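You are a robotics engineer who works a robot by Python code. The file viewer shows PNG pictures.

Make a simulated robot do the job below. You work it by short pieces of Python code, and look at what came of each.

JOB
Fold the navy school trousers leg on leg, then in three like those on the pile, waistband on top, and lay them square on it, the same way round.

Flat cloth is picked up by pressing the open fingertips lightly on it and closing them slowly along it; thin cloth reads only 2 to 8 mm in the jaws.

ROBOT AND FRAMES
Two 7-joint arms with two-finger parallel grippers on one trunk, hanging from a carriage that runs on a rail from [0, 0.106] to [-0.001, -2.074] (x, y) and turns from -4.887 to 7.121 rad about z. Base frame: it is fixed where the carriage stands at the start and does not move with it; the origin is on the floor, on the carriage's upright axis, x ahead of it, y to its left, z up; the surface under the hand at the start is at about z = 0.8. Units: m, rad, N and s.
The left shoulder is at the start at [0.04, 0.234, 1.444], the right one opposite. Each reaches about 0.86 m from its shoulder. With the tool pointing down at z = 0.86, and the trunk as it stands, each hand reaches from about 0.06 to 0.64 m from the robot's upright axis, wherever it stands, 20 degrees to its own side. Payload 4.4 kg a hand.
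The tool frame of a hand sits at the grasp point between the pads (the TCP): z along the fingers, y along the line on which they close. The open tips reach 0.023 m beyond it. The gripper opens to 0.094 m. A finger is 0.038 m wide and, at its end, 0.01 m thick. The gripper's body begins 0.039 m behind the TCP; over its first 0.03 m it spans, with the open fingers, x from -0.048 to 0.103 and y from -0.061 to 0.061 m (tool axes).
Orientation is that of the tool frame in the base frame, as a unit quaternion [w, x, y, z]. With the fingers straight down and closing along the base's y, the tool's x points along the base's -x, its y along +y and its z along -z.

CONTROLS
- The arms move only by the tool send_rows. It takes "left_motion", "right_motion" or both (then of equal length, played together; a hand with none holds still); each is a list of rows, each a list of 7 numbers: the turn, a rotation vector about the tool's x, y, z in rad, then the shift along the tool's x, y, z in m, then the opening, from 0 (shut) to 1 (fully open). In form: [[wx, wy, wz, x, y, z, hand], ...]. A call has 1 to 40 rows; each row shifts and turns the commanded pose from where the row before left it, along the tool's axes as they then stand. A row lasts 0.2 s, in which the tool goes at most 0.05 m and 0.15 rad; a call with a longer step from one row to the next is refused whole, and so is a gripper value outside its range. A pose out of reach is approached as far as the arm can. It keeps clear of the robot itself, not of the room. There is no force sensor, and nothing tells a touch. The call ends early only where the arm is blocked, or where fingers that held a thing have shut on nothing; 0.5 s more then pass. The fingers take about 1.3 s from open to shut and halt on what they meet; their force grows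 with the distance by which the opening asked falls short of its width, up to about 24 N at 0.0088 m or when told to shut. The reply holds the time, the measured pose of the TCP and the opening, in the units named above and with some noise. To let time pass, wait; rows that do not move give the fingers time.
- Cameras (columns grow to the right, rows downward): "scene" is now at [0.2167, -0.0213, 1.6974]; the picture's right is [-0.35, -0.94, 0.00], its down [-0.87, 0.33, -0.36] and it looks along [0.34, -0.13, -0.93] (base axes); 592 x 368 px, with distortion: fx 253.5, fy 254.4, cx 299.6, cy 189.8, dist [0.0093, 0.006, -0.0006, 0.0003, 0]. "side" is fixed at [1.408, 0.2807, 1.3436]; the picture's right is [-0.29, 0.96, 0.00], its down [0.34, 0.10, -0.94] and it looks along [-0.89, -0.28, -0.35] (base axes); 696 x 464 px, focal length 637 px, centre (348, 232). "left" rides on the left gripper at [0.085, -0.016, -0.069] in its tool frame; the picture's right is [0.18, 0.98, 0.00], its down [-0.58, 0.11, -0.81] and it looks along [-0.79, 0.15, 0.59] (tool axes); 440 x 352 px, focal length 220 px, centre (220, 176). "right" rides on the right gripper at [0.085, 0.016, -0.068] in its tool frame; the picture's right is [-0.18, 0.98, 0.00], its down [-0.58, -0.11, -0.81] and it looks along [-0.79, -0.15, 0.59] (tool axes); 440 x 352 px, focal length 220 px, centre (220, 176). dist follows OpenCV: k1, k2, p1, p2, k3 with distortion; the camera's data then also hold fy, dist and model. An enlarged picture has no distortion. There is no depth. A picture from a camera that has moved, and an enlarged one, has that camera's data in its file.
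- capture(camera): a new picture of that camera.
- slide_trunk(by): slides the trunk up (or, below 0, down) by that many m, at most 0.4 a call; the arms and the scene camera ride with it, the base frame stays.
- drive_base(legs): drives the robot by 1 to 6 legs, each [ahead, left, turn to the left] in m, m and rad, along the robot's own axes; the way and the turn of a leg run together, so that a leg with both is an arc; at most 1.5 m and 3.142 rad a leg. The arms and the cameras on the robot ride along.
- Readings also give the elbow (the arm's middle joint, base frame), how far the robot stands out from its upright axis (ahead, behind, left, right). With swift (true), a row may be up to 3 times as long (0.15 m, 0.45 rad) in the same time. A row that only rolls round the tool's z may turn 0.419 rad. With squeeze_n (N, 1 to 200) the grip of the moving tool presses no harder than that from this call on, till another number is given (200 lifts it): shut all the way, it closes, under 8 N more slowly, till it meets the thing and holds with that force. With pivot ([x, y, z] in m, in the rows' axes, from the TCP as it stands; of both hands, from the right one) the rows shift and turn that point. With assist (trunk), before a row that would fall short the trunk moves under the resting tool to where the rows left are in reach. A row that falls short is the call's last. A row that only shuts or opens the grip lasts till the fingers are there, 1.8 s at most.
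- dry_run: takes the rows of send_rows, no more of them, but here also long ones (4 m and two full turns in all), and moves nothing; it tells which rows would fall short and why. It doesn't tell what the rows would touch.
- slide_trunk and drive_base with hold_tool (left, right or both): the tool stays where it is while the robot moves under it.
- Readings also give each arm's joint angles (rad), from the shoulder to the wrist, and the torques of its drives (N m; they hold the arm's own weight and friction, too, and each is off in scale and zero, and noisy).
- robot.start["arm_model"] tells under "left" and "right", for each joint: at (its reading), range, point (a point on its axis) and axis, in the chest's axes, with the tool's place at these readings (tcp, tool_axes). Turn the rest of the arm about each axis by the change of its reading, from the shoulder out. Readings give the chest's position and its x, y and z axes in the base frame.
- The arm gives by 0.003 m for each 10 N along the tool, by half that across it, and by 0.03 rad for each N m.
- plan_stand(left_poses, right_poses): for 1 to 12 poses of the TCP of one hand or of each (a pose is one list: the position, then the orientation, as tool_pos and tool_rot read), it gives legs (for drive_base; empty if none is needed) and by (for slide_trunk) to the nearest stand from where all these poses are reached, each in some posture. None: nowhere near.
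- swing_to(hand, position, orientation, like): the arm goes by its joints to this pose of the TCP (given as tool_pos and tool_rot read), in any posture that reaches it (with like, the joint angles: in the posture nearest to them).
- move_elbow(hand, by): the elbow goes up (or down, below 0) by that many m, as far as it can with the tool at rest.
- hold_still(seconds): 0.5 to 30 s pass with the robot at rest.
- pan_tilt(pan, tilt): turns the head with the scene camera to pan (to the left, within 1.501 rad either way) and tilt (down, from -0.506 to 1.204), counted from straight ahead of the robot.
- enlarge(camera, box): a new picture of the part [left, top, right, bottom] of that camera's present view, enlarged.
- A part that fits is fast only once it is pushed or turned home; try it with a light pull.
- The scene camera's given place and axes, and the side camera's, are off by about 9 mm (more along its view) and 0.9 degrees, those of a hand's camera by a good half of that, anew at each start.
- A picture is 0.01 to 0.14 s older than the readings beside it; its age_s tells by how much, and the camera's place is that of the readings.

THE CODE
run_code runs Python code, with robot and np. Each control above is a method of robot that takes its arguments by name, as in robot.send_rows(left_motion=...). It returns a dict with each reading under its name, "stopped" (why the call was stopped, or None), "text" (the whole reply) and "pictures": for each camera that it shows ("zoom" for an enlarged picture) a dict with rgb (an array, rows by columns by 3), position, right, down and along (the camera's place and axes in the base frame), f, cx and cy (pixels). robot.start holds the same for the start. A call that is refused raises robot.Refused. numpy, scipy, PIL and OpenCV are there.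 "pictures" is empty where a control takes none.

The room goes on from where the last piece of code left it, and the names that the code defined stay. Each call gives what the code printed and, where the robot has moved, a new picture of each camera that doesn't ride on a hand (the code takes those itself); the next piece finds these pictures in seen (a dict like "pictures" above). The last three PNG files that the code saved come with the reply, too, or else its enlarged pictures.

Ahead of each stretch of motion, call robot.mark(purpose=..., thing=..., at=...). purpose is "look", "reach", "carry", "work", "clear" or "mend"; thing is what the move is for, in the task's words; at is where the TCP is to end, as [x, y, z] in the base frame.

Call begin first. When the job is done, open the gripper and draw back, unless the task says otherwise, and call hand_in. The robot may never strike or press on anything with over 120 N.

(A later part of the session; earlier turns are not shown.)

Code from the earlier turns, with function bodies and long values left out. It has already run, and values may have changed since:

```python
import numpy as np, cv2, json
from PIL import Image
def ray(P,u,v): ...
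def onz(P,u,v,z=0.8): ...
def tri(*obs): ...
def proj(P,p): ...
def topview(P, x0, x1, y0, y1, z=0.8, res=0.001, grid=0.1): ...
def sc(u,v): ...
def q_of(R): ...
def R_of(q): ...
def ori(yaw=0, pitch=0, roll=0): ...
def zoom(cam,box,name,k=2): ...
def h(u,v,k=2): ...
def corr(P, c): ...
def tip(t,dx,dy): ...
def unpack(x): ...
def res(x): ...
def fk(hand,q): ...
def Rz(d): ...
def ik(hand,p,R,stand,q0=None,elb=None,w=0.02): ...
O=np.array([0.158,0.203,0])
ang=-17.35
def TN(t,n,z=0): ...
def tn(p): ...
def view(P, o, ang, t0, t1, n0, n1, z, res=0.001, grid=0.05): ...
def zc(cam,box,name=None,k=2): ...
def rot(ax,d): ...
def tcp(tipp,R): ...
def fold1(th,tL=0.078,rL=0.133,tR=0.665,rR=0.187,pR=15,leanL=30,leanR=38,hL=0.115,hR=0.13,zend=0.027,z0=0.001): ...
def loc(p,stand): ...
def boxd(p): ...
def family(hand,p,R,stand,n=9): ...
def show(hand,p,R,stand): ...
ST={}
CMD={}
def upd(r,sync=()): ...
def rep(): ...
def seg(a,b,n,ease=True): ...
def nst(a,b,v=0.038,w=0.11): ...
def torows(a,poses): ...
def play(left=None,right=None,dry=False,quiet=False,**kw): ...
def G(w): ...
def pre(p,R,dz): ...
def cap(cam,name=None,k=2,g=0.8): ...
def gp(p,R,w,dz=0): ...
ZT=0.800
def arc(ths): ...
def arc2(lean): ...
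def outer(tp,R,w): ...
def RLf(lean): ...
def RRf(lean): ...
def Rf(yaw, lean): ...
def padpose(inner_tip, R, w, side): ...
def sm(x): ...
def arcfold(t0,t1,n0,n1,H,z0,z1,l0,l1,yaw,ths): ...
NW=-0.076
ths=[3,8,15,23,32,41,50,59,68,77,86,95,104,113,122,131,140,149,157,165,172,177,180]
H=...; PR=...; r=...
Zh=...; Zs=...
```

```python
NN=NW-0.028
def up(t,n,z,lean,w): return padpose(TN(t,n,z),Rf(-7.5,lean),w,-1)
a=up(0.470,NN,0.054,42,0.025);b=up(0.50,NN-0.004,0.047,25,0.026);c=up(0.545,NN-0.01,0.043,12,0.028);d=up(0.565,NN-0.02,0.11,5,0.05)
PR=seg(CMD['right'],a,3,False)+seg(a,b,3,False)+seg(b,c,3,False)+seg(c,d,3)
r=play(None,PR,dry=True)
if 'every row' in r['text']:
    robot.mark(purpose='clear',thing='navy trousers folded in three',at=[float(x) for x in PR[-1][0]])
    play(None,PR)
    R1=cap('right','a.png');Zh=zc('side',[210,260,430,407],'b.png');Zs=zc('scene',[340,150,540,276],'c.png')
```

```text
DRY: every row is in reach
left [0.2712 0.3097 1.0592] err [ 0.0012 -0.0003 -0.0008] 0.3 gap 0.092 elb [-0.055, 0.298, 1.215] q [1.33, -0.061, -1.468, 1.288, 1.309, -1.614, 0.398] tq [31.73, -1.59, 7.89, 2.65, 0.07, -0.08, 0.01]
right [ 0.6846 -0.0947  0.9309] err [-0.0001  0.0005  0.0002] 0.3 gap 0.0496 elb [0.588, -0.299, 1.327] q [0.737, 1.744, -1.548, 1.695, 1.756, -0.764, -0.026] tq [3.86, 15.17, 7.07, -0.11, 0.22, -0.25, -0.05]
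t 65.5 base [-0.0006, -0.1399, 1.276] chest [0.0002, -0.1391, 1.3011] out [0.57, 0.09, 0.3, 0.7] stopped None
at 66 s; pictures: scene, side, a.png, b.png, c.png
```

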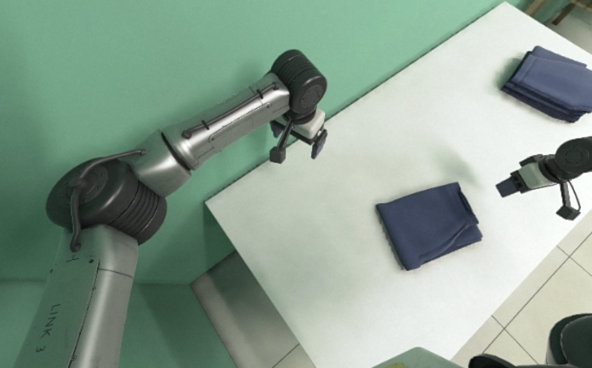

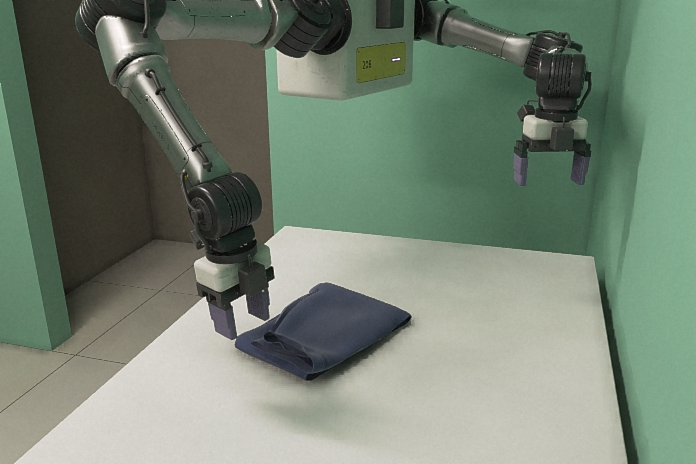

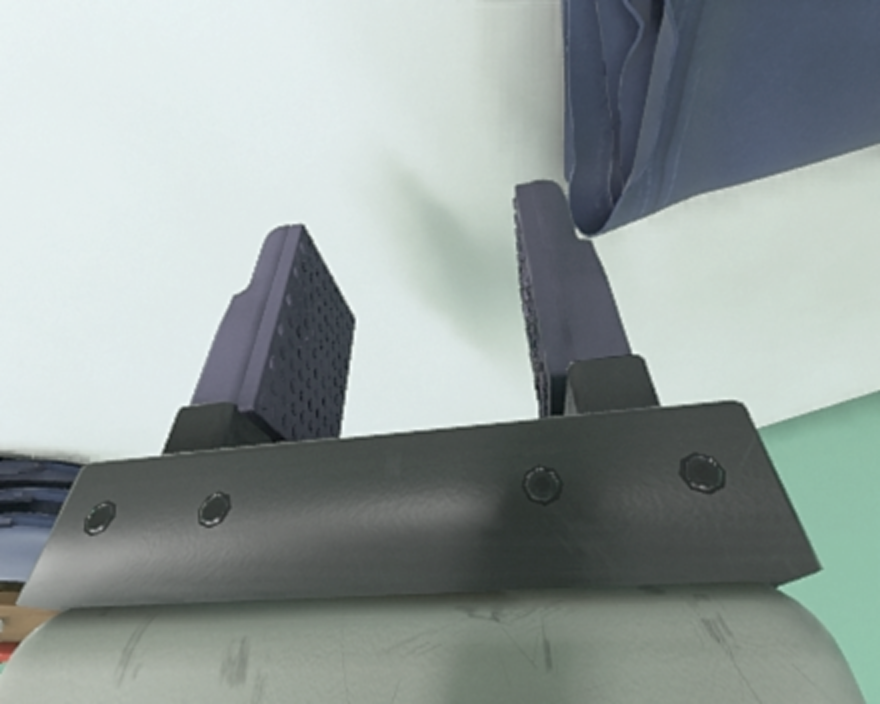

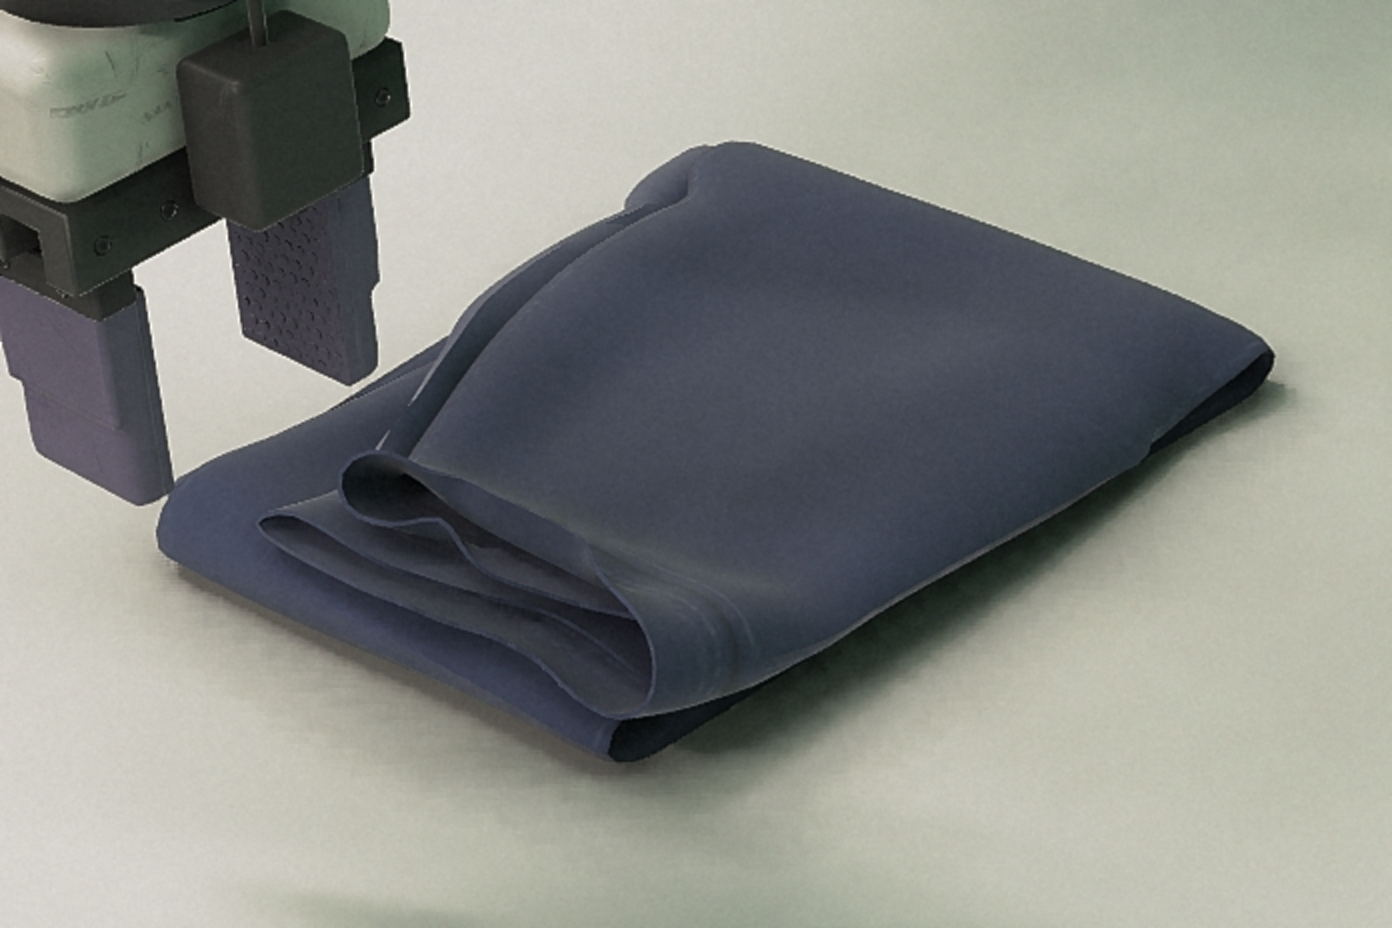

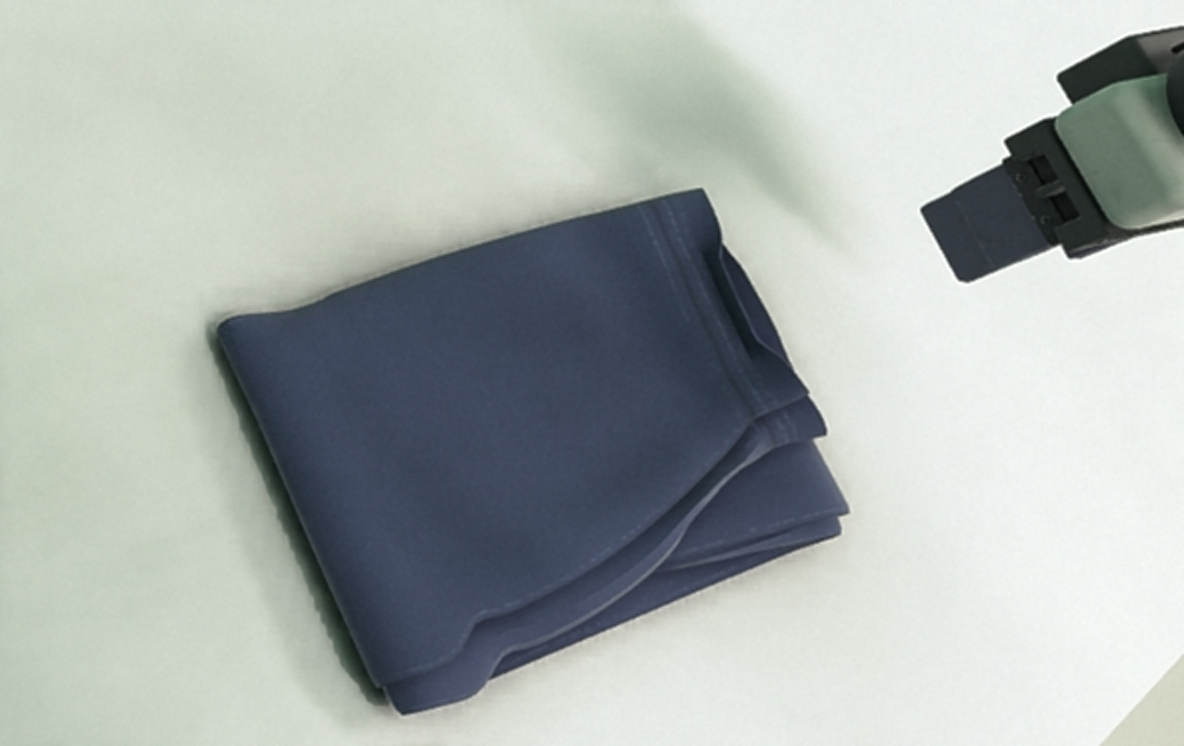

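```python
Image.fromarray(view(Zs,O,ang,0.2,0.62,-0.28,0.05,ZT+0.02,res=0.0004)).save('a.png')
for n,a,b in [('crotchfold in',(1274,357),(218,326)),('crotch',(1149,445),(325,297)),('waist in',(652,680),(703,189)),('waist out top',(340,485),(808,393)),('waist out low',(259,521),(826,434)),('knee out',(157,530),(848,512)),('fold out',(735,143),(382,680))]:
    p,e=tri((Zh,*h(*a)),(Zs,*h(*b)));print(n,tn(p),round(e[0],4))
import shutil,os
print([ (x,shutil.which(x)) for x in ['gcc','cc','g++','clang','tcc','rustc']],os.cpu_count())
for m in ['numba','jax','torch','taichi','mujoco','matplotlib','cffi']:
    try: __import__(m);print(m,'yes')
    except Exception as e: print(m,'no')
```

```text
crotchfold in [ 0.2715 -0.0254  0.0098] 0.0003
crotch [ 0.3316 -0.0306  0.0082] 0.0001
waist in [ 0.5302 -0.0499  0.0334] 0.0007
waist out top [ 0.5123 -0.161   0.0414] 0.0008
waist out low [ 0.5195 -0.1821  0.0277] 0.0004
knee out [ 0.5186 -0.2196  0.0124] 0.0004
fold out [ 0.2631 -0.2131  0.0233] 0.0044
[('gcc', None), ('cc', None), ('g++', None), ('clang', None), ('tcc', None), ('rustc', None)] 2
numba no
jax no
torch no
taichi no
mujoco yes
matplotlib no
cffi no
at 66 s; pictures: a.png
```

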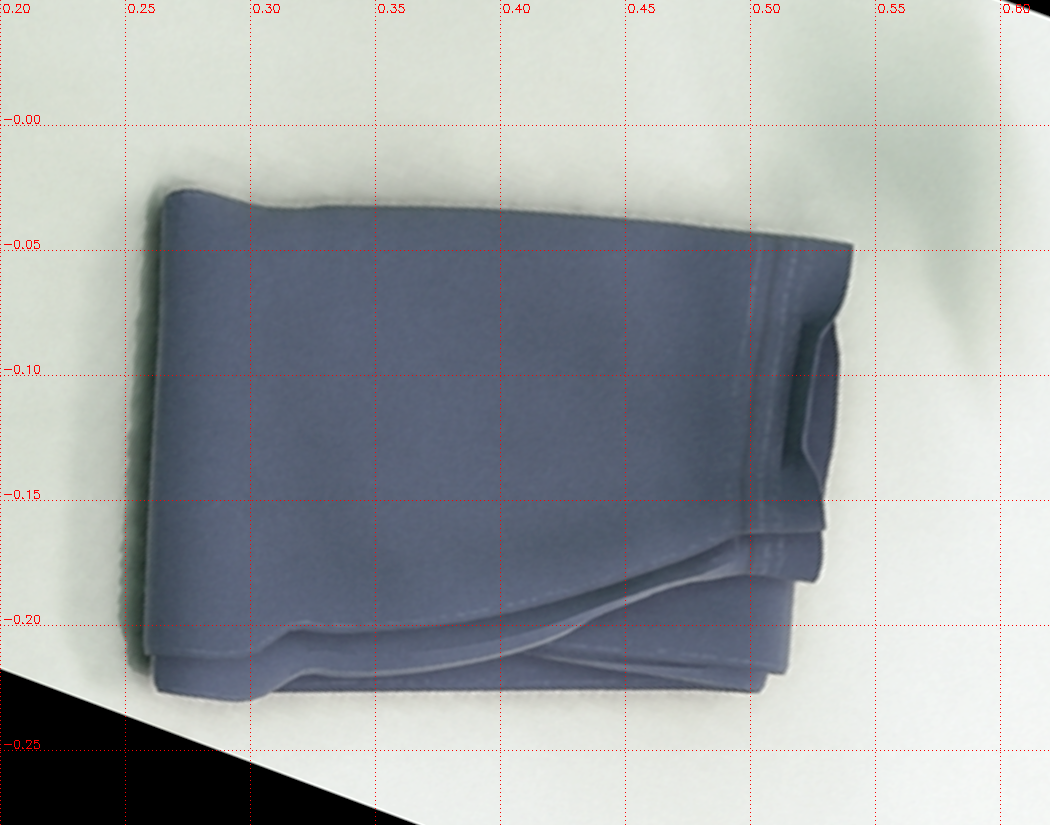

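```python
PO=np.array([1.081,0.139,0]);PANG=15.6;V_=Rz(PANG)[:,0];U_=-Rz(PANG)[:,1];ZP_=0.862
def UV(u,v,z): return PO+u*U_+v*V_+np.array([0,0,z])
def uv(p): p=np.array(p)-PO;return np.array([p@U_,p@V_,p[2]])
def Rh(yaw,down,flip=False):
    # fingers along yaw, pitched down by 'down' degrees, jaws closing in the vertical plane; tool y is the lower finger
    z=Rz(yaw)@np.array([np.cos(np.radians(down)),0,-np.sin(np.radians(down))]);x=Rz(yaw)@np.array([0,-1.,0])
    if flip: x=-x
    return np.stack([x,np.cross(z,x),z],1)
print(Rh(ang-90,90),ori(ang))
ST2=(0.025,-74,1.0)
for flip in [False,True]:
    print('flip',flip);q=None
    path=[('pick',TN(0.39,-0.07,0.0),Rh(ang-90,80,flip),(0.025,-74,1.22),1.2),('shut',TN(0.39,-0.09,0.01),Rh(ang-90,55,flip),(0.025,-74,1.22),1.2),('lift',TN(0.42,-0.14,0.2),Rh(ang-90,85,flip),(0.025,-74,1.22),1.3),
     ('yaw',[0.7,0,1.02],Rh(-45,80,flip),(0.025,-74,1.22),1.3),('yaw2',[0.82,0,1.02],Rh(10,60,flip),(0.025,-74,1.15),1.25),('fwd',[0.97,0,1.02],Rh(15,20,flip),ST2,1.15),('end',[1.10,0.016,0.88],Rh(15,10,flip),ST2,1.0)]
    for n,p,R,st,e in path:
        best=None
        for q0 in ([q] if q is not None else [np.array([0.3,1.5,-1,1.8,j5,-1,j7]) for j5 in(-1,0,1,2) for j7 in (-2,0,2)]):
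            o=ik('left',tcp(p,R),R,st,q0=q0,elb=e,w=0.01)
            c=o[1]*100+o[2]*0.1+0.01*np.abs(o[0][[2,4,6]]).sum()+(o[0][5]>0)
            if best is None or c<best[0]: best=(c,o)
        q,er,ea,pts=best[1];print(n,q.round(2),round(er,4),round(ea,1),'elbow',pts[3].round(2))
```

```text
[[-0.9545  0.2982 -0.    ]
 [ 0.2982  0.9545 -0.    ]
 [ 0.     -0.     -1.    ]] [[-0.9545  0.2982  0.    ]
 [ 0.2982  0.9545  0.    ]
 [ 0.      0.     -1.    ]]
flip False
pick [-0.14  1.84 -1.2   2.22  0.19 -0.3   2.48] 0.0 0.0 elbow [0.6  0.13 1.29]
shut [ 1.15  1.95 -2.33  2.12  0.13  0.06  2.24] 0.0 0.0 elbow [0.55 0.26 1.25]
lift [-0.3   2.57 -0.89  2.44  0.12  0.07  3.  ] 0.0034 1.2 elbow [0.48 0.01 1.5 ]
yaw [-0.58  2.57 -1.18  1.98  1.11  0.53  3.  ] 0.0053 2.2 elbow [ 0.5  -0.05  1.46]
yaw2 [ 0.02  2.33 -0.97  1.75  1.74 -0.56  3.  ] 0.0 0.0 elbow [0.52 0.12 1.39]
fwd [ 0.73  1.86 -0.8   1.38  0.6  -1.19  3.  ] 0.0 0.0 elbow [0.58 0.19 1.08]
end [ 0.88  1.3  -0.66  0.41 -0.07 -0.6   3.  ] 0.0 0.0 elbow [0.61 0.05 0.94]
flip True
pick [-0.57  1.92 -0.89  2.22 -0.28 -0.31 -0.1 ] 0.0 0.0 elbow [0.6  0.08 1.3 ]
shut [-0.73  1.9  -0.92  2.12 -1.53 -0.66  1.02] 0.0 0.0 elbow [0.61 0.08 1.28]
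lift [ 0.35  2.21 -0.99  2.44 -1.52  0.69  1.4 ] 0.0 0.0 elbow [0.53 0.19 1.42]
yaw [ 0.85  2.16 -1.32  1.97 -1.4   0.92  1.91] 0.0 0.0 elbow [0.52 0.27 1.35]
yaw2 [ 0.03  2.33 -0.97  1.75 -1.41  0.57  3.  ] 0.0001 0.0 elbow [0.52 0.12 1.39]
fwd [ 0.73  1.86 -0.8   1.38 -2.54  1.19  3.  ] 0.0 0.0 elbow [0.58 0.19 1.08]
end [ 1.26  1.17 -1.37  0.03 -2.86  0.4   3.  ] 0.0026 0.9 elbow [ 0.6  -0.02  0.95]
at 66 s; pictures: none, as the robot has not moved
```

```python
def fam2(hand,p,R,stand,zs,q0):
    out=[]
    for e in zs:
        q,er,ea,pts=ik(hand,p,R,stand,q0=q0,elb=e,w=0.01)
        out.append('   q %s err %.3f %.1f elb %s'%(q.round(2),er,ea,pts[3].round(2)))
    return '\n'.join(out)
for st in [(-0.25,-74,1.0),(-0.25,-55,1.05),(-0.15,-40,1.1)]:
  print(st)
  for n,p,R in [('pick',TN(0.39,-0.07,0.0),Rh(ang-90,80,True)),('shut',TN(0.39,-0.09,0.01),Rh(ang-90,55,True)),('lift',TN(0.42,-0.13,0.19),Rh(ang-90,85,True))]:
    print(' ',n);print(fam2('left',tcp(p,R),R,st,[1.0,1.2],np.array([-0.3,1.2,-0.8,1.6,0.5,-1.4,-0.8])))
for n,p,R in [('test',[1.10,0.12,0.862],Rh(5,30,True)),('back',[0.95,-0.03,1.02],Rh(15,20,True)),('end',[1.10,0.016,0.88],Rh(15,10,True)),('end0',[1.10,0.016,0.88],Rh(15,0,True)),('up',[1.06,0.016,1.0],Rh(15,-25,True))]:
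    print(' ',n);print(fam2('left',tcp(p,R),R,ST2,[0.9,1.0,1.1],np.array([0.5,1.5,-0.8,1.0,0,-1.,0])))
```

```text
(-0.25, -74, 1.0)
  pick
   q [-0.87  2.09 -1.91  2.14  1.33  1.29 -2.2 ] err 0.000 0.0 elb [ 0.6  -0.24  1.11]
   q [ 0.3   2.54 -2.17  2.14  0.3   0.52 -1.35] err 0.000 0.0 elb [ 0.43 -0.06  1.28]
  shut
   q [-0.71  1.96 -2.02  1.96  1.08  1.64 -2.12] err 0.000 0.0 elb [ 0.6  -0.19  1.1 ]
   q [ 0.48  2.51 -2.27  1.96  0.28  0.99 -1.35] err 0.000 0.0 elb [ 0.43 -0.01  1.25]
  lift
   q [ 1.6   2.57 -0.99  2.12  1.98 -2.01 -2.48] err 0.064 1.6 elb [0.37 0.13 1.01]
   q [ 1.6   2.57 -0.99  2.12  1.98 -2.01 -2.48] err 0.064 1.5 elb [0.37 0.13 1.01]
(-0.25, -55, 1.05)
  pick
   q [ 0.04  2.38 -1.54  2.22  0.18  0.3  -1.06] err 0.000 0.0 elb [0.44 0.02 1.3 ]
   q [ 0.02  2.38 -1.54  2.22  0.22  0.3  -1.11] err 0.000 0.0 elb [0.44 0.02 1.3 ]
  shut
   q [ 0.73  2.36 -1.8   2.06 -0.32  0.76 -0.65] err 0.000 0.0 elb [0.35 0.15 1.23]
   q [ 0.25  2.3  -1.7   2.06  0.27  0.75 -1.21] err 0.000 0.0 elb [0.43 0.07 1.27]
  lift
   q [ 1.6   2.28 -1.15  2.27  1.92 -1.86 -2.43] err 0.000 0.0 elb [0.33 0.21 1.06]
   q [ 1.12  2.46 -1.06  2.27  2.05 -1.46 -2.6 ] err 0.000 0.0 elb [0.29 0.19 1.18]
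(-0.15, -40, 1.1)
  pick
   q [ 0.66  1.8  -1.21  2.25  1.49 -0.91 -2.27] err 0.000 0.0 elb [0.4  0.3  1.15]
   q [ 0.18  1.88 -0.84  2.25  1.54 -0.75 -2.26] err 0.000 0.0 elb [0.42 0.28 1.19]
  shut
   q [ 1.11  1.84 -1.67  2.14  2.05 -0.73 -2.84] err 0.000 0.0 elb [0.37 0.33 1.13]
   q [ 0.66  1.85 -1.32  2.14  2.2  -0.61 -2.96] err 0.000 0.0 elb [0.39 0.31 1.16]
  lift
   q [ 0.67  1.63 -0.45  2.28  1.79 -1.64 -2.05] err 0.000 0.0 elb [0.44 0.28 1.12]
   q [ 0.31  1.76 -0.18  2.28  1.84 -1.48 -2.09] err 0.000 0.0 elb [0.43 0.28 1.17]
  test
   q [ 0.85  1.4  -0.28  0.18  0.82 -0.51 -1.38] err 0.004 0.4 elb [0.61 0.08 0.97]
   q [ 0.86  1.4  -0.29  0.18  0.82 -0.51 -1.38] err 0.004 0.4 elb [0.61 0.08 0.98]
   q [ 0.86  1.4  -0.29  0.18  0.82 -0.51 -1.39] err 0.004 0.4 elb [0.61 0.08 0.98]
  back
   q [ 1.19  1.74 -1.04  1.45  0.45 -1.36 -0.26] err 0.000 0.0 elb [0.59 0.18 1.03]
   q [ 0.94  1.78 -0.87  1.45  0.5  -1.33 -0.2 ] err 0.000 0.0 elb [0.58 0.18 1.05]
   q [ 0.6   1.86 -0.69  1.45  0.6  -1.26 -0.08] err 0.000 0.0 elb [0.58 0.18 1.09]
  end
   q [ 0.88  1.3  -0.66  0.41 -0.07 -0.6  -0.14] err 0.000 0.0 elb [0.61 0.05 0.94]
   q [ 0.93  1.31 -0.82  0.41  0.   -0.6  -0.1 ] err 0.000 0.0 elb [0.61 0.05 0.95]
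   q [ 0.99  1.32 -0.97  0.41  0.06 -0.6  -0.06] err 0.000 0.0 elb [0.61 0.05 0.95]
  end0
   q [ 0.88  1.27 -0.81  0.35 -0.38 -0.58  0.27] err 0.000 0.0 elb [0.61 0.04 0.93]
   q [ 0.92  1.28 -0.93  0.35 -0.32 -0.59  0.29] err 0.000 0.0 elb [0.61 0.04 0.93]
   q [ 0.96  1.28 -1.05  0.35 -0.26 -0.59  0.32] err 0.000 0.0 elb [0.61 0.04 0.94]
  up
   q [ 0.5   1.5  -0.66  0.78 -0.6  -0.98  0.55] err 0.000 0.0 elb [0.61 0.11 0.97]
   q [ 0.61  1.51 -0.8   0.78 -0.58 -0.99  0.56] err 0.000 0.0 elb [0.61 0.11 0.97]
   q [ 0.69  1.51 -0.9   0.78 -0.57 -0.99  0.57] err 0.000 0.0 elb [0.61 0.11 0.98]
at 66 s; pictures: none, as the robot has not moved
```

```python
robot.mark(purpose='reach',thing='near corner of the pile',at=[1.08,0.122,0.86])
r=robot.drive_base(legs=[[0,0,float(np.radians(-88))]]);upd(r,['left','right']);rep()
def stand(): return (ST['chest position'][1],np.degrees(np.arctan2(ST['chest axes'][0][1],ST['chest axes'][0][0])),ST['chest position'][2])
def glob(p,st=None):
    st=st or stand();return Rz(st[1])@np.array(p)+[0,st[0],st[2]]
print(stand())
bl=[np.array([0.86,0.10,1.08]),Rh(5,30,True),G(0.055)]
br=[glob([0.62,-0.10,-0.10]),ori(stand()[1]),1.0]
n=max(nst(CMD['left'],bl),nst(CMD['right'],br))
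PL=seg(CMD['left'],bl,n);PR=seg(CMD['right'],br,n);print(n)
r=play(PL,PR,dry=True)
```

```text
left [ 0.456  -0.3982  1.0593] err [0. 0. 0.] 0.0 gap 0.092 elb [0.436, -0.072, 1.216] q [1.33, -0.061, -1.468, 1.286, 1.309, -1.616, 0.398] tq [31.54, -1.67, 7.78, 2.79, 0.03, 0.05, 0.01]
right [ 0.0629 -0.8222  0.9306] err [0. 0. 0.] 0.0 gap 0.0496 elb [-0.144, -0.7311, 1.327] q [0.737, 1.744, -1.548, 1.693, 1.758, -0.764, -0.03] tq [4.43, 15.27, 7.05, 0.97, 0.11, -0.22, 0.01]
t 69.5 base [-0.0003, -0.1368, -0.267] chest [-0.0, -0.1394, 1.3011] out [0.57, 0.09, 0.3, 0.7] stopped None
(-0.1394, np.float64(-15.37321271804426), 1.3011)
19
DRY: every row is in reach
at 70 s; pictures: scene, side
```

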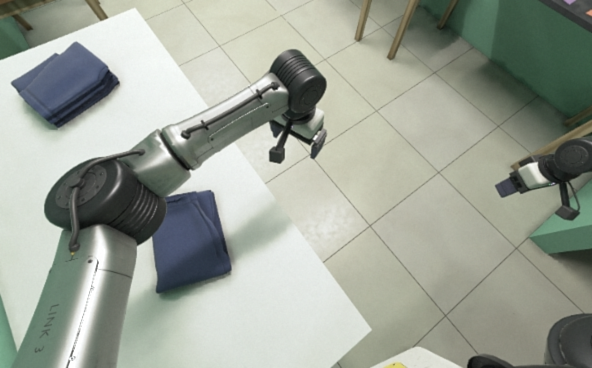

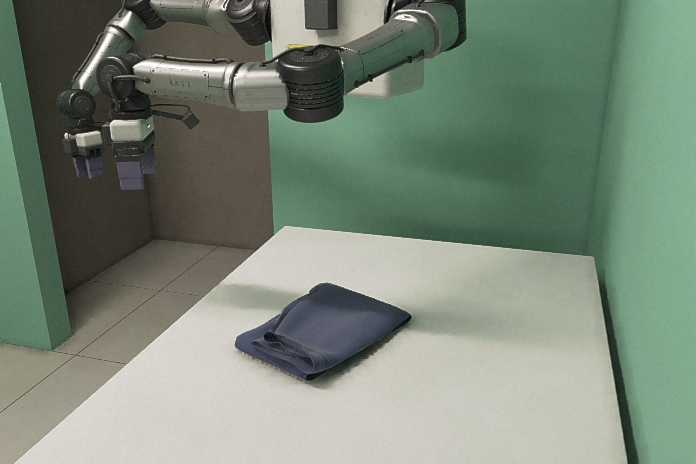

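```python
play(PL,PR)
L1=cap('left','a.png')
```

```text
left [0.8599 0.1008 1.08  ] err [-0.0001  0.0008  0.    ] 0.2 gap 0.056 elb [0.438, 0.232, 1.246] q [1.393, 0.773, -1.679, 1.068, 0.52, -0.653, -0.258] tq [33.62, 1.7, 7.29, 0.14, -0.42, 0.11, -0.01]
right [ 0.5713 -0.3994  1.2019] err [-0.      0.0008  0.0008] 0.5 gap 0.0925 elb [0.299, -0.57, 1.299] q [1.548, 0.358, -1.34, 1.293, 1.487, -1.772, 0.923] tq [25.08, -1.12, 9.23, 2.05, 0.02, -0.13, -0.02]
t 74.4 base [-0.0003, -0.1368, -0.265] chest [0.0004, -0.1393, 1.3002] out [0.81, 0.09, 0.54, 0.42] stopped None
at 74 s; pictures: scene, side, a.png
```

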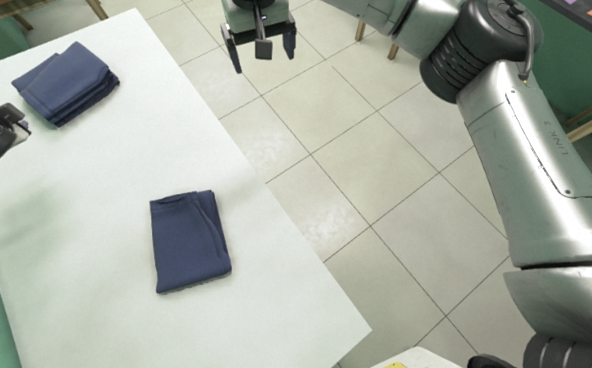

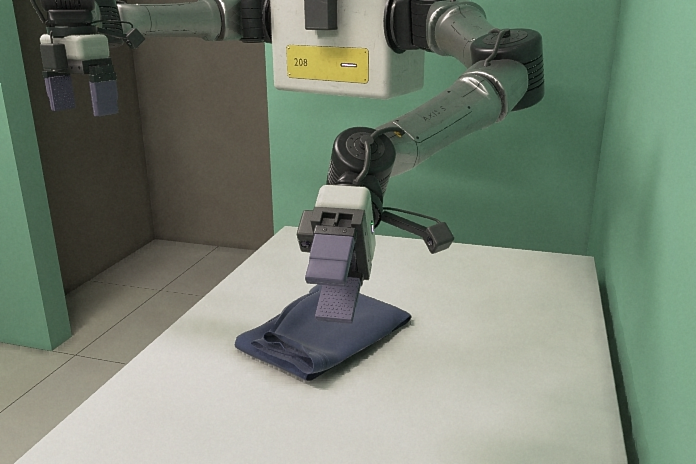

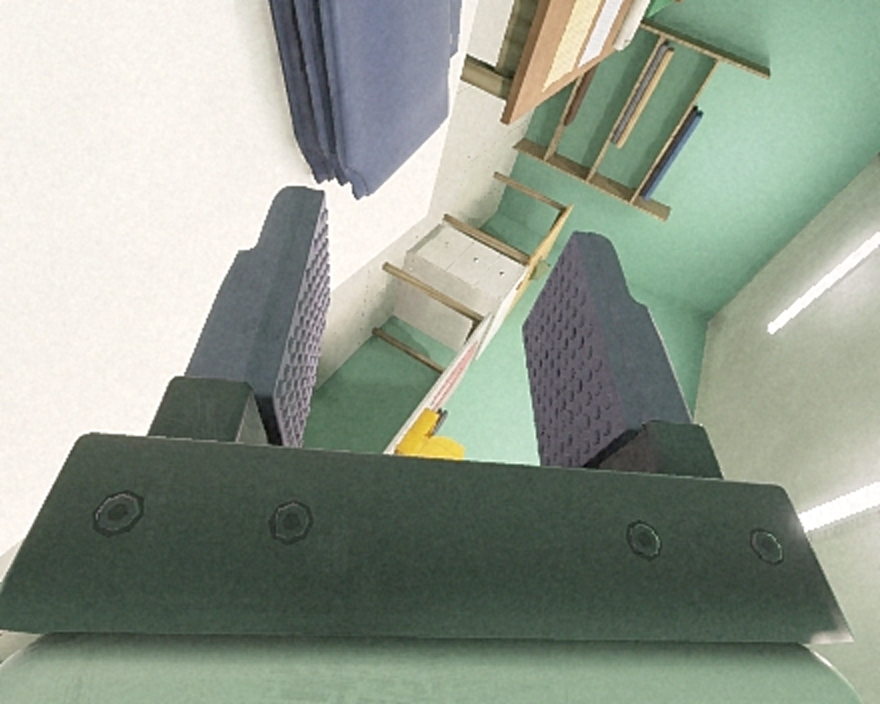

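```python
def goto(yc,hd,hold=None,turn_first=True):
    y0,h0,_=stand();legs=[]
    def mv(hh): 
        d=Rz(hh).T@np.array([0,yc-y0,0]);return [float(d[0]),float(d[1]),0.0]
    tr=[0.0,0.0,float(np.radians(hd-h0))]
    for leg in ([tr,mv(hd)] if turn_first else [mv(h0),tr]):
        if max(abs(x) for x in leg)>0.004: legs.append(leg)
    r=robot.drive_base(legs=legs,**({'hold_tool':hold} if hold else {}));upd(r,['left','right']);rep();print(stand());return r
r=goto(0.025,-74,'left')
```

```text
left [0.8603 0.1017 1.0808] err [0. 0. 0.] 0.0 gap 0.056 elb [0.527, 0.289, 1.334] q [1.278, 2.053, -1.868, 1.723, 0.288, -0.846, 0.328] tq [-3.49, 5.39, 7.5, -1.01, -0.43, -0.16, -0.06]
right [ 0.0797 -0.5966  1.2019] err [0. 0. 0.] 0.0 gap 0.0925 elb [-0.208, -0.455, 1.3] q [1.55, 0.353, -1.344, 1.288, 1.487, -1.777, 0.922] tq [24.63, -1.18, 9.03, 3.09, 0.11, -0.16, 0.08]
t 86.7 base [-0.0038, 0.0226, -1.287] chest [0.0002, 0.0257, 1.3006] out [0.67, 0.18, 0.89, 0.41] stopped None
(0.0257, np.float64(-73.59655614131974), 1.3006)
at 87 s; pictures: scene, side
```

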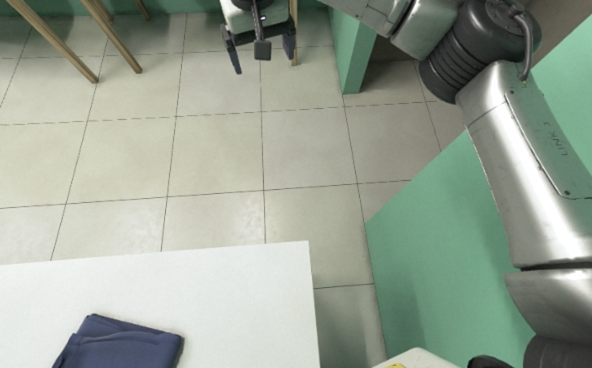

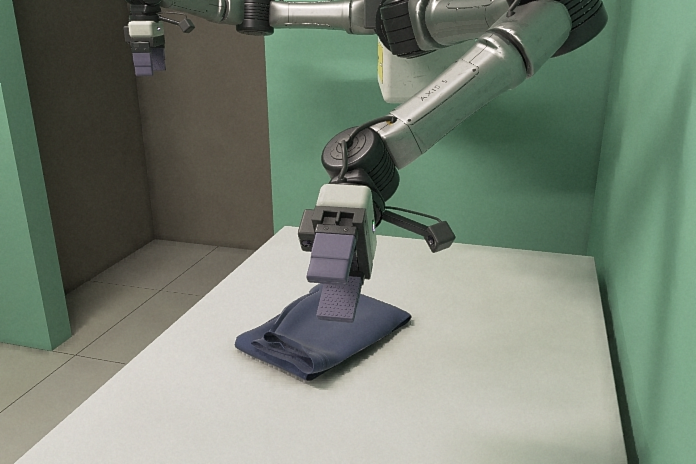

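```python
r=robot.slide_trunk(by=-0.30,hold_tool='left');upd(r,['left','right']);rep()
r=robot.pan_tilt(pan=1.42,tilt=0.62);upd(r)
S1=cap('scene');print(S1['position'],S1['along'])
def upper(tp,R,w): return [tcp(np.array(tp)-R[:,1]*w/2,R),R,G(w)]
Rt=Rh(5,28,True)
for x in [1.095,1.10,1.105,1.11]:
    b=upper([x,0.118,0.862],Rt,0.055)
    print(x,end=' ');play(seg(CMD['left'],b,10),dry=True)
```

```text
left [0.8597 0.1018 1.0811] err [0. 0. 0.] 0.0 gap 0.056 elb [0.477, 0.307, 1.14] q [0.981, 2.276, -1.014, 1.698, 1.023, -1.025, -0.401] tq [-4.58, 9.45, 8.15, -2.39, -0.65, 0.35, 0.03]
right [ 0.0791 -0.5966  0.9023] err [0. 0. 0.] 0.0 gap 0.0925 elb [-0.208, -0.455, 1.0] q [1.546, 0.353, -1.342, 1.288, 1.484, -1.777, 0.922] tq [24.32, -0.74, 8.82, 2.49, 0.0, -0.05, 0.1]
t 91.7 base [-0.0038, 0.0227, -1.287] chest [-0.0002, 0.0258, 1.0019] out [0.67, 0.21, 0.89, 0.41] stopped None
[ 0.1428 -0.1112  1.2971] [ 0.8022  0.0992 -0.5888]
1.095 DRY: every row is in reach
1.1 DRY: every row is in reach
1.105 DRY: every row is in reach
1.11 DRY: every row is in reach
at 94 s; pictures: scene, side
```

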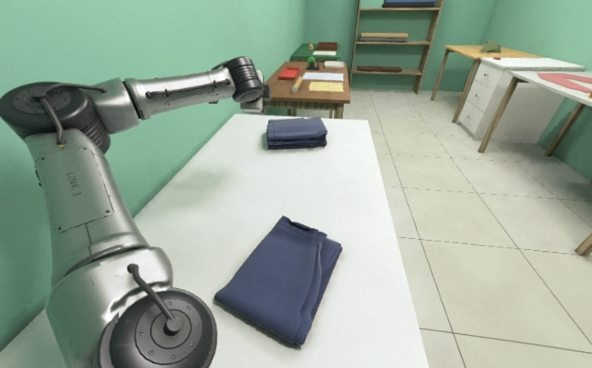

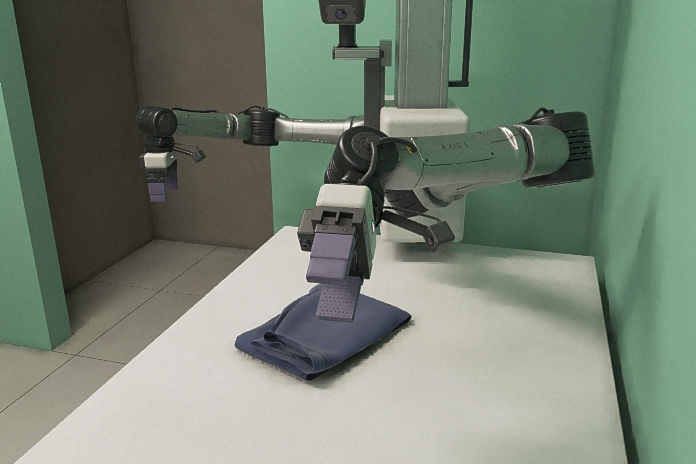

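```python
PREF=zc('scene',[240,90,350,159],'c.png')
Rt=Rh(5,30,True)
a=upper([1.07,0.118,0.92],Rt,0.05);b=upper([1.103,0.118,0.872],Rt,0.05)
PL=seg(CMD['left'],a,7,False)+seg(a,b,4)
play(PL)
cap('left','a.png');zc('scene',[240,90,350,159],'b.png')
```

```text
left [1.071  0.1153 0.8611] err [ 0.0003  0.0001 -0.0007] 0.3 gap 0.05 elb [0.606, 0.113, 0.98] q [0.983, 1.511, -1.3, 0.374, 1.412, -0.424, -1.056] tq [6.03, 12.22, 2.92, -1.86, -0.2, 0.72, -0.02]
right [ 0.0792 -0.5963  0.9016] err [ 0.0001  0.0003 -0.0007] 0.0 gap 0.0925 elb [-0.208, -0.455, 1.0] q [1.546, 0.353, -1.342, 1.29, 1.484, -1.777, 0.922] tq [24.94, -1.28, 9.29, 2.28, 0.11, -0.14, -0.03]
t 96.8 base [-0.0038, 0.0227, -1.287] chest [-0.0001, 0.0259, 1.002] out [0.67, 0.09, 1.09, 0.41] stopped None
at 97 s; pictures: scene, side, c.png, a.png, b.png
```

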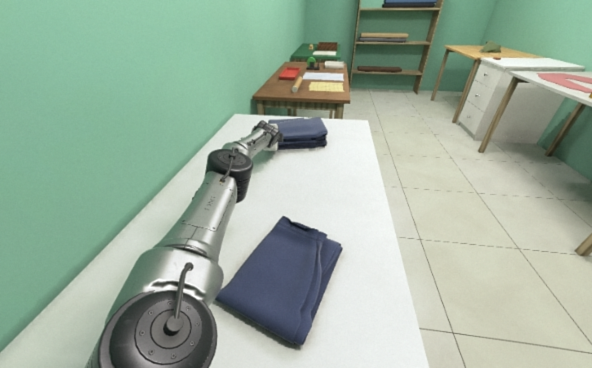

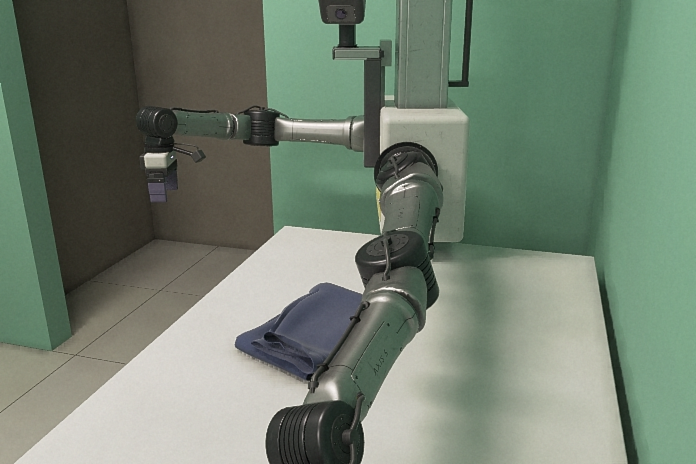

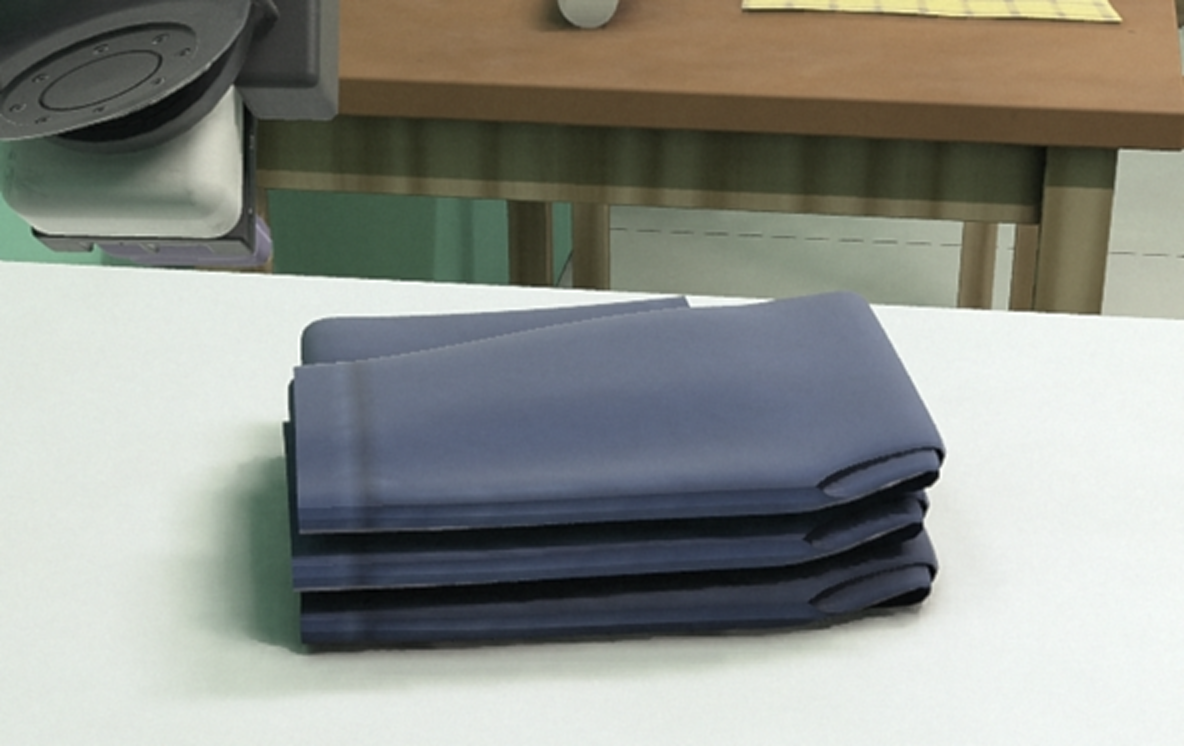

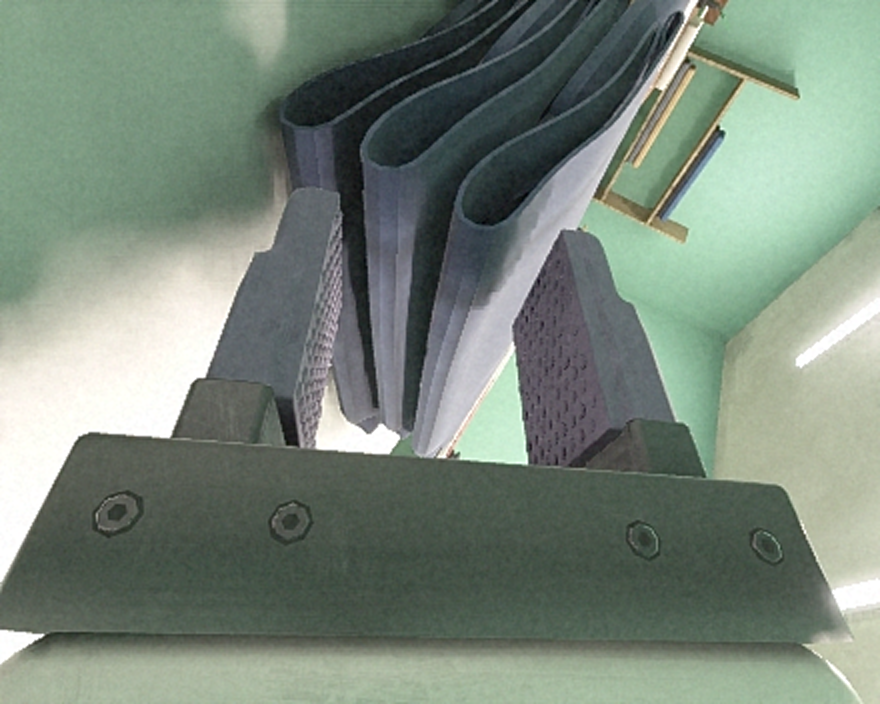

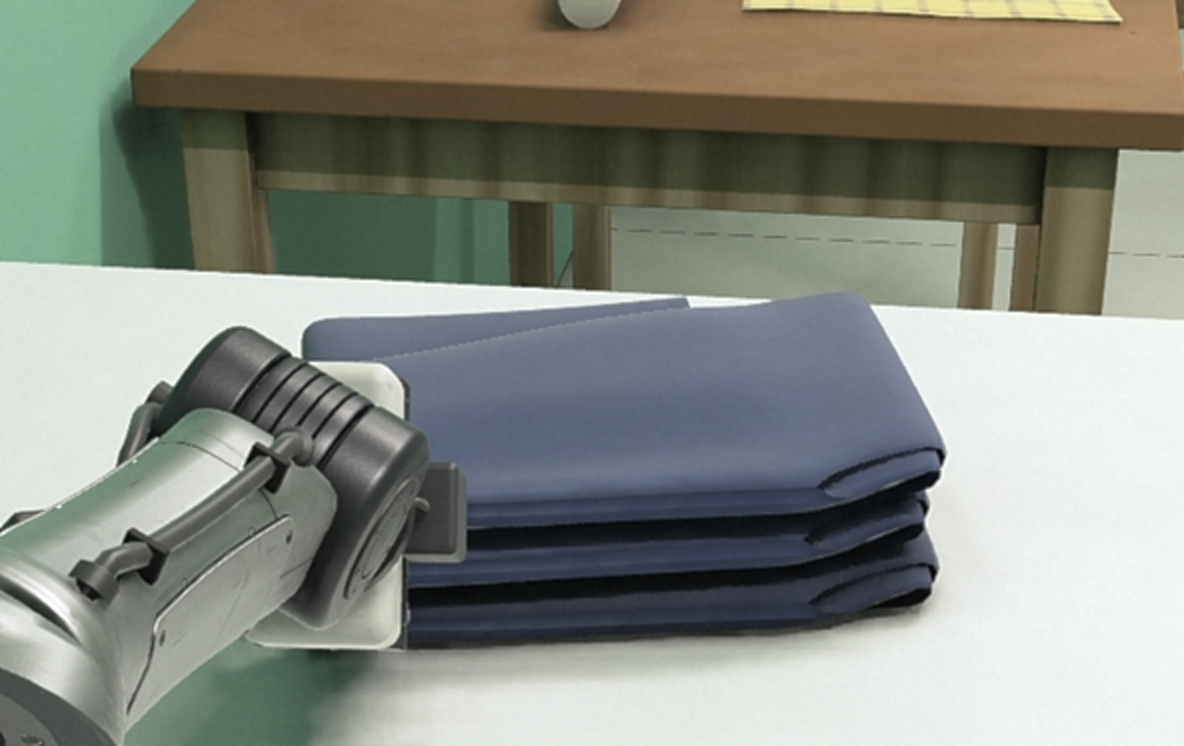

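```python
b=upper([1.103,0.118,0.859],Rt,0.05)
play(seg(CMD['left'],b,3))
cap('left','a.png')
```

```text
left [1.0739 0.1171 0.8537] err [0.0032 0.0019 0.0049] 1.1 gap 0.0521 elb [0.607, 0.106, 0.973] q [0.944, 1.489, -1.304, 0.332, 1.468, -0.382, -1.079] tq [2.48, 8.15, 1.05, -0.09, 0.2, -0.82, 0.0]
right [ 0.0805 -0.5967  0.9016] err [ 0.0014 -0.0001 -0.0007] 0.0 gap 0.0925 elb [-0.208, -0.455, 1.0] q [1.545, 0.353, -1.342, 1.29, 1.484, -1.777, 0.922] tq [24.53, -0.69, 8.86, 2.9, 0.03, -0.15, 0.04]
t 97.7 base [-0.0038, 0.0226, -1.287] chest [0.0011, 0.0256, 1.0022] out [0.67, 0.09, 1.1, 0.41] stopped None
at 98 s; pictures: scene, side, a.png
```

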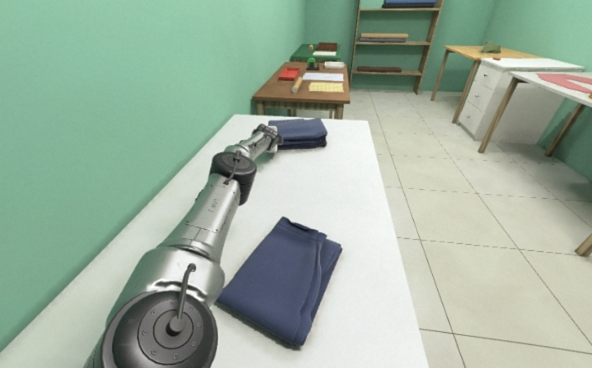

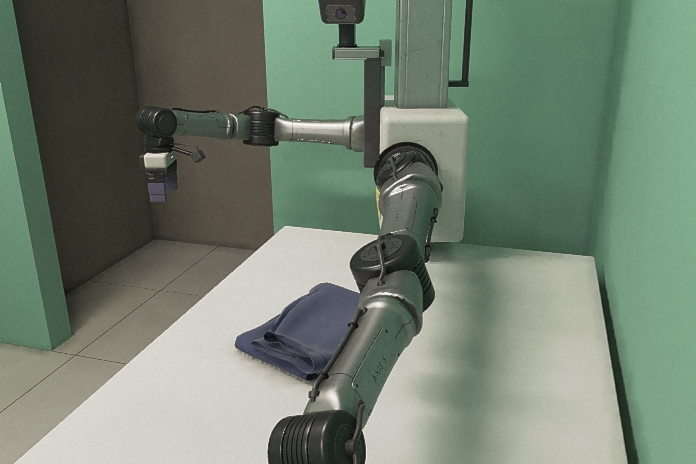

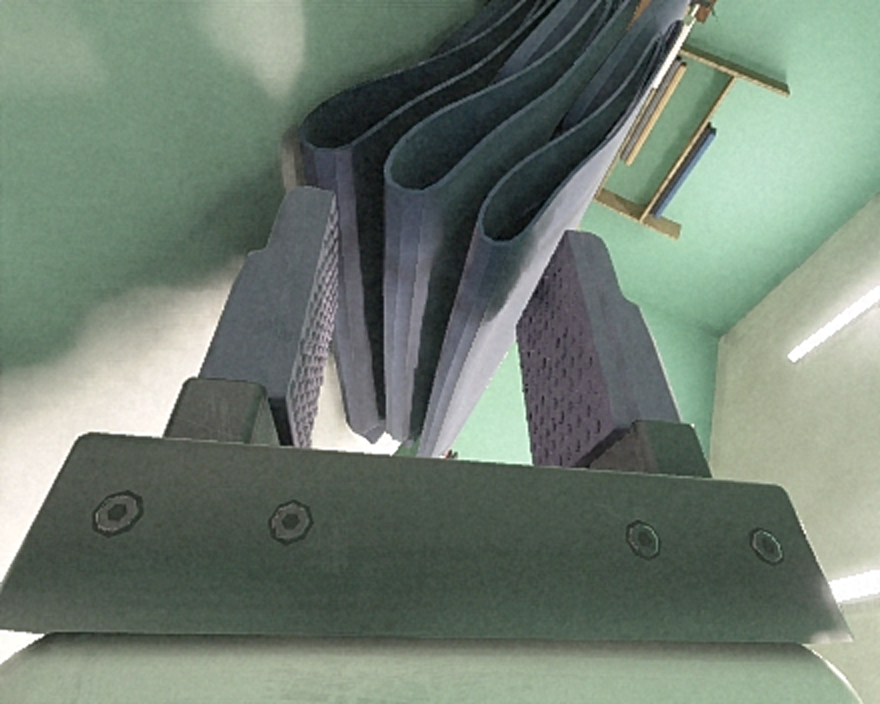

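```python
robot.mark(purpose='work',thing='draw the pile nearer',at=[1.055,0.115,0.847])
b=upper([1.088,0.117,0.857],Rt,0.05)
play(seg(CMD['left'],b,5))
cap('left','a.png');zc('scene',[240,90,350,159],'b.png')
```

```text
left [1.0603 0.1165 0.8532] err [0.0046 0.0023 0.0064] 1.2 gap 0.0526 elb [0.6, 0.148, 0.999] q [0.867, 1.623, -1.377, 0.62, 1.203, -0.38, -0.637] tq [1.84, 8.38, 1.84, -0.14, 0.35, -0.81, 0.02]
right [ 0.0819 -0.5962  0.9017] err [ 0.0028  0.0004 -0.0006] 0.2 gap 0.0925 elb [-0.208, -0.455, 1.0] q [1.546, 0.353, -1.342, 1.29, 1.484, -1.777, 0.922] tq [24.85, -0.94, 8.4, 2.8, 0.06, -0.12, -0.02]
t 99.8 base [-0.0038, 0.0227, -1.287] chest [0.0024, 0.026, 1.002] out [0.67, 0.09, 1.08, 0.41] stopped None
at 100 s; pictures: scene, side, a.png, b.png
```

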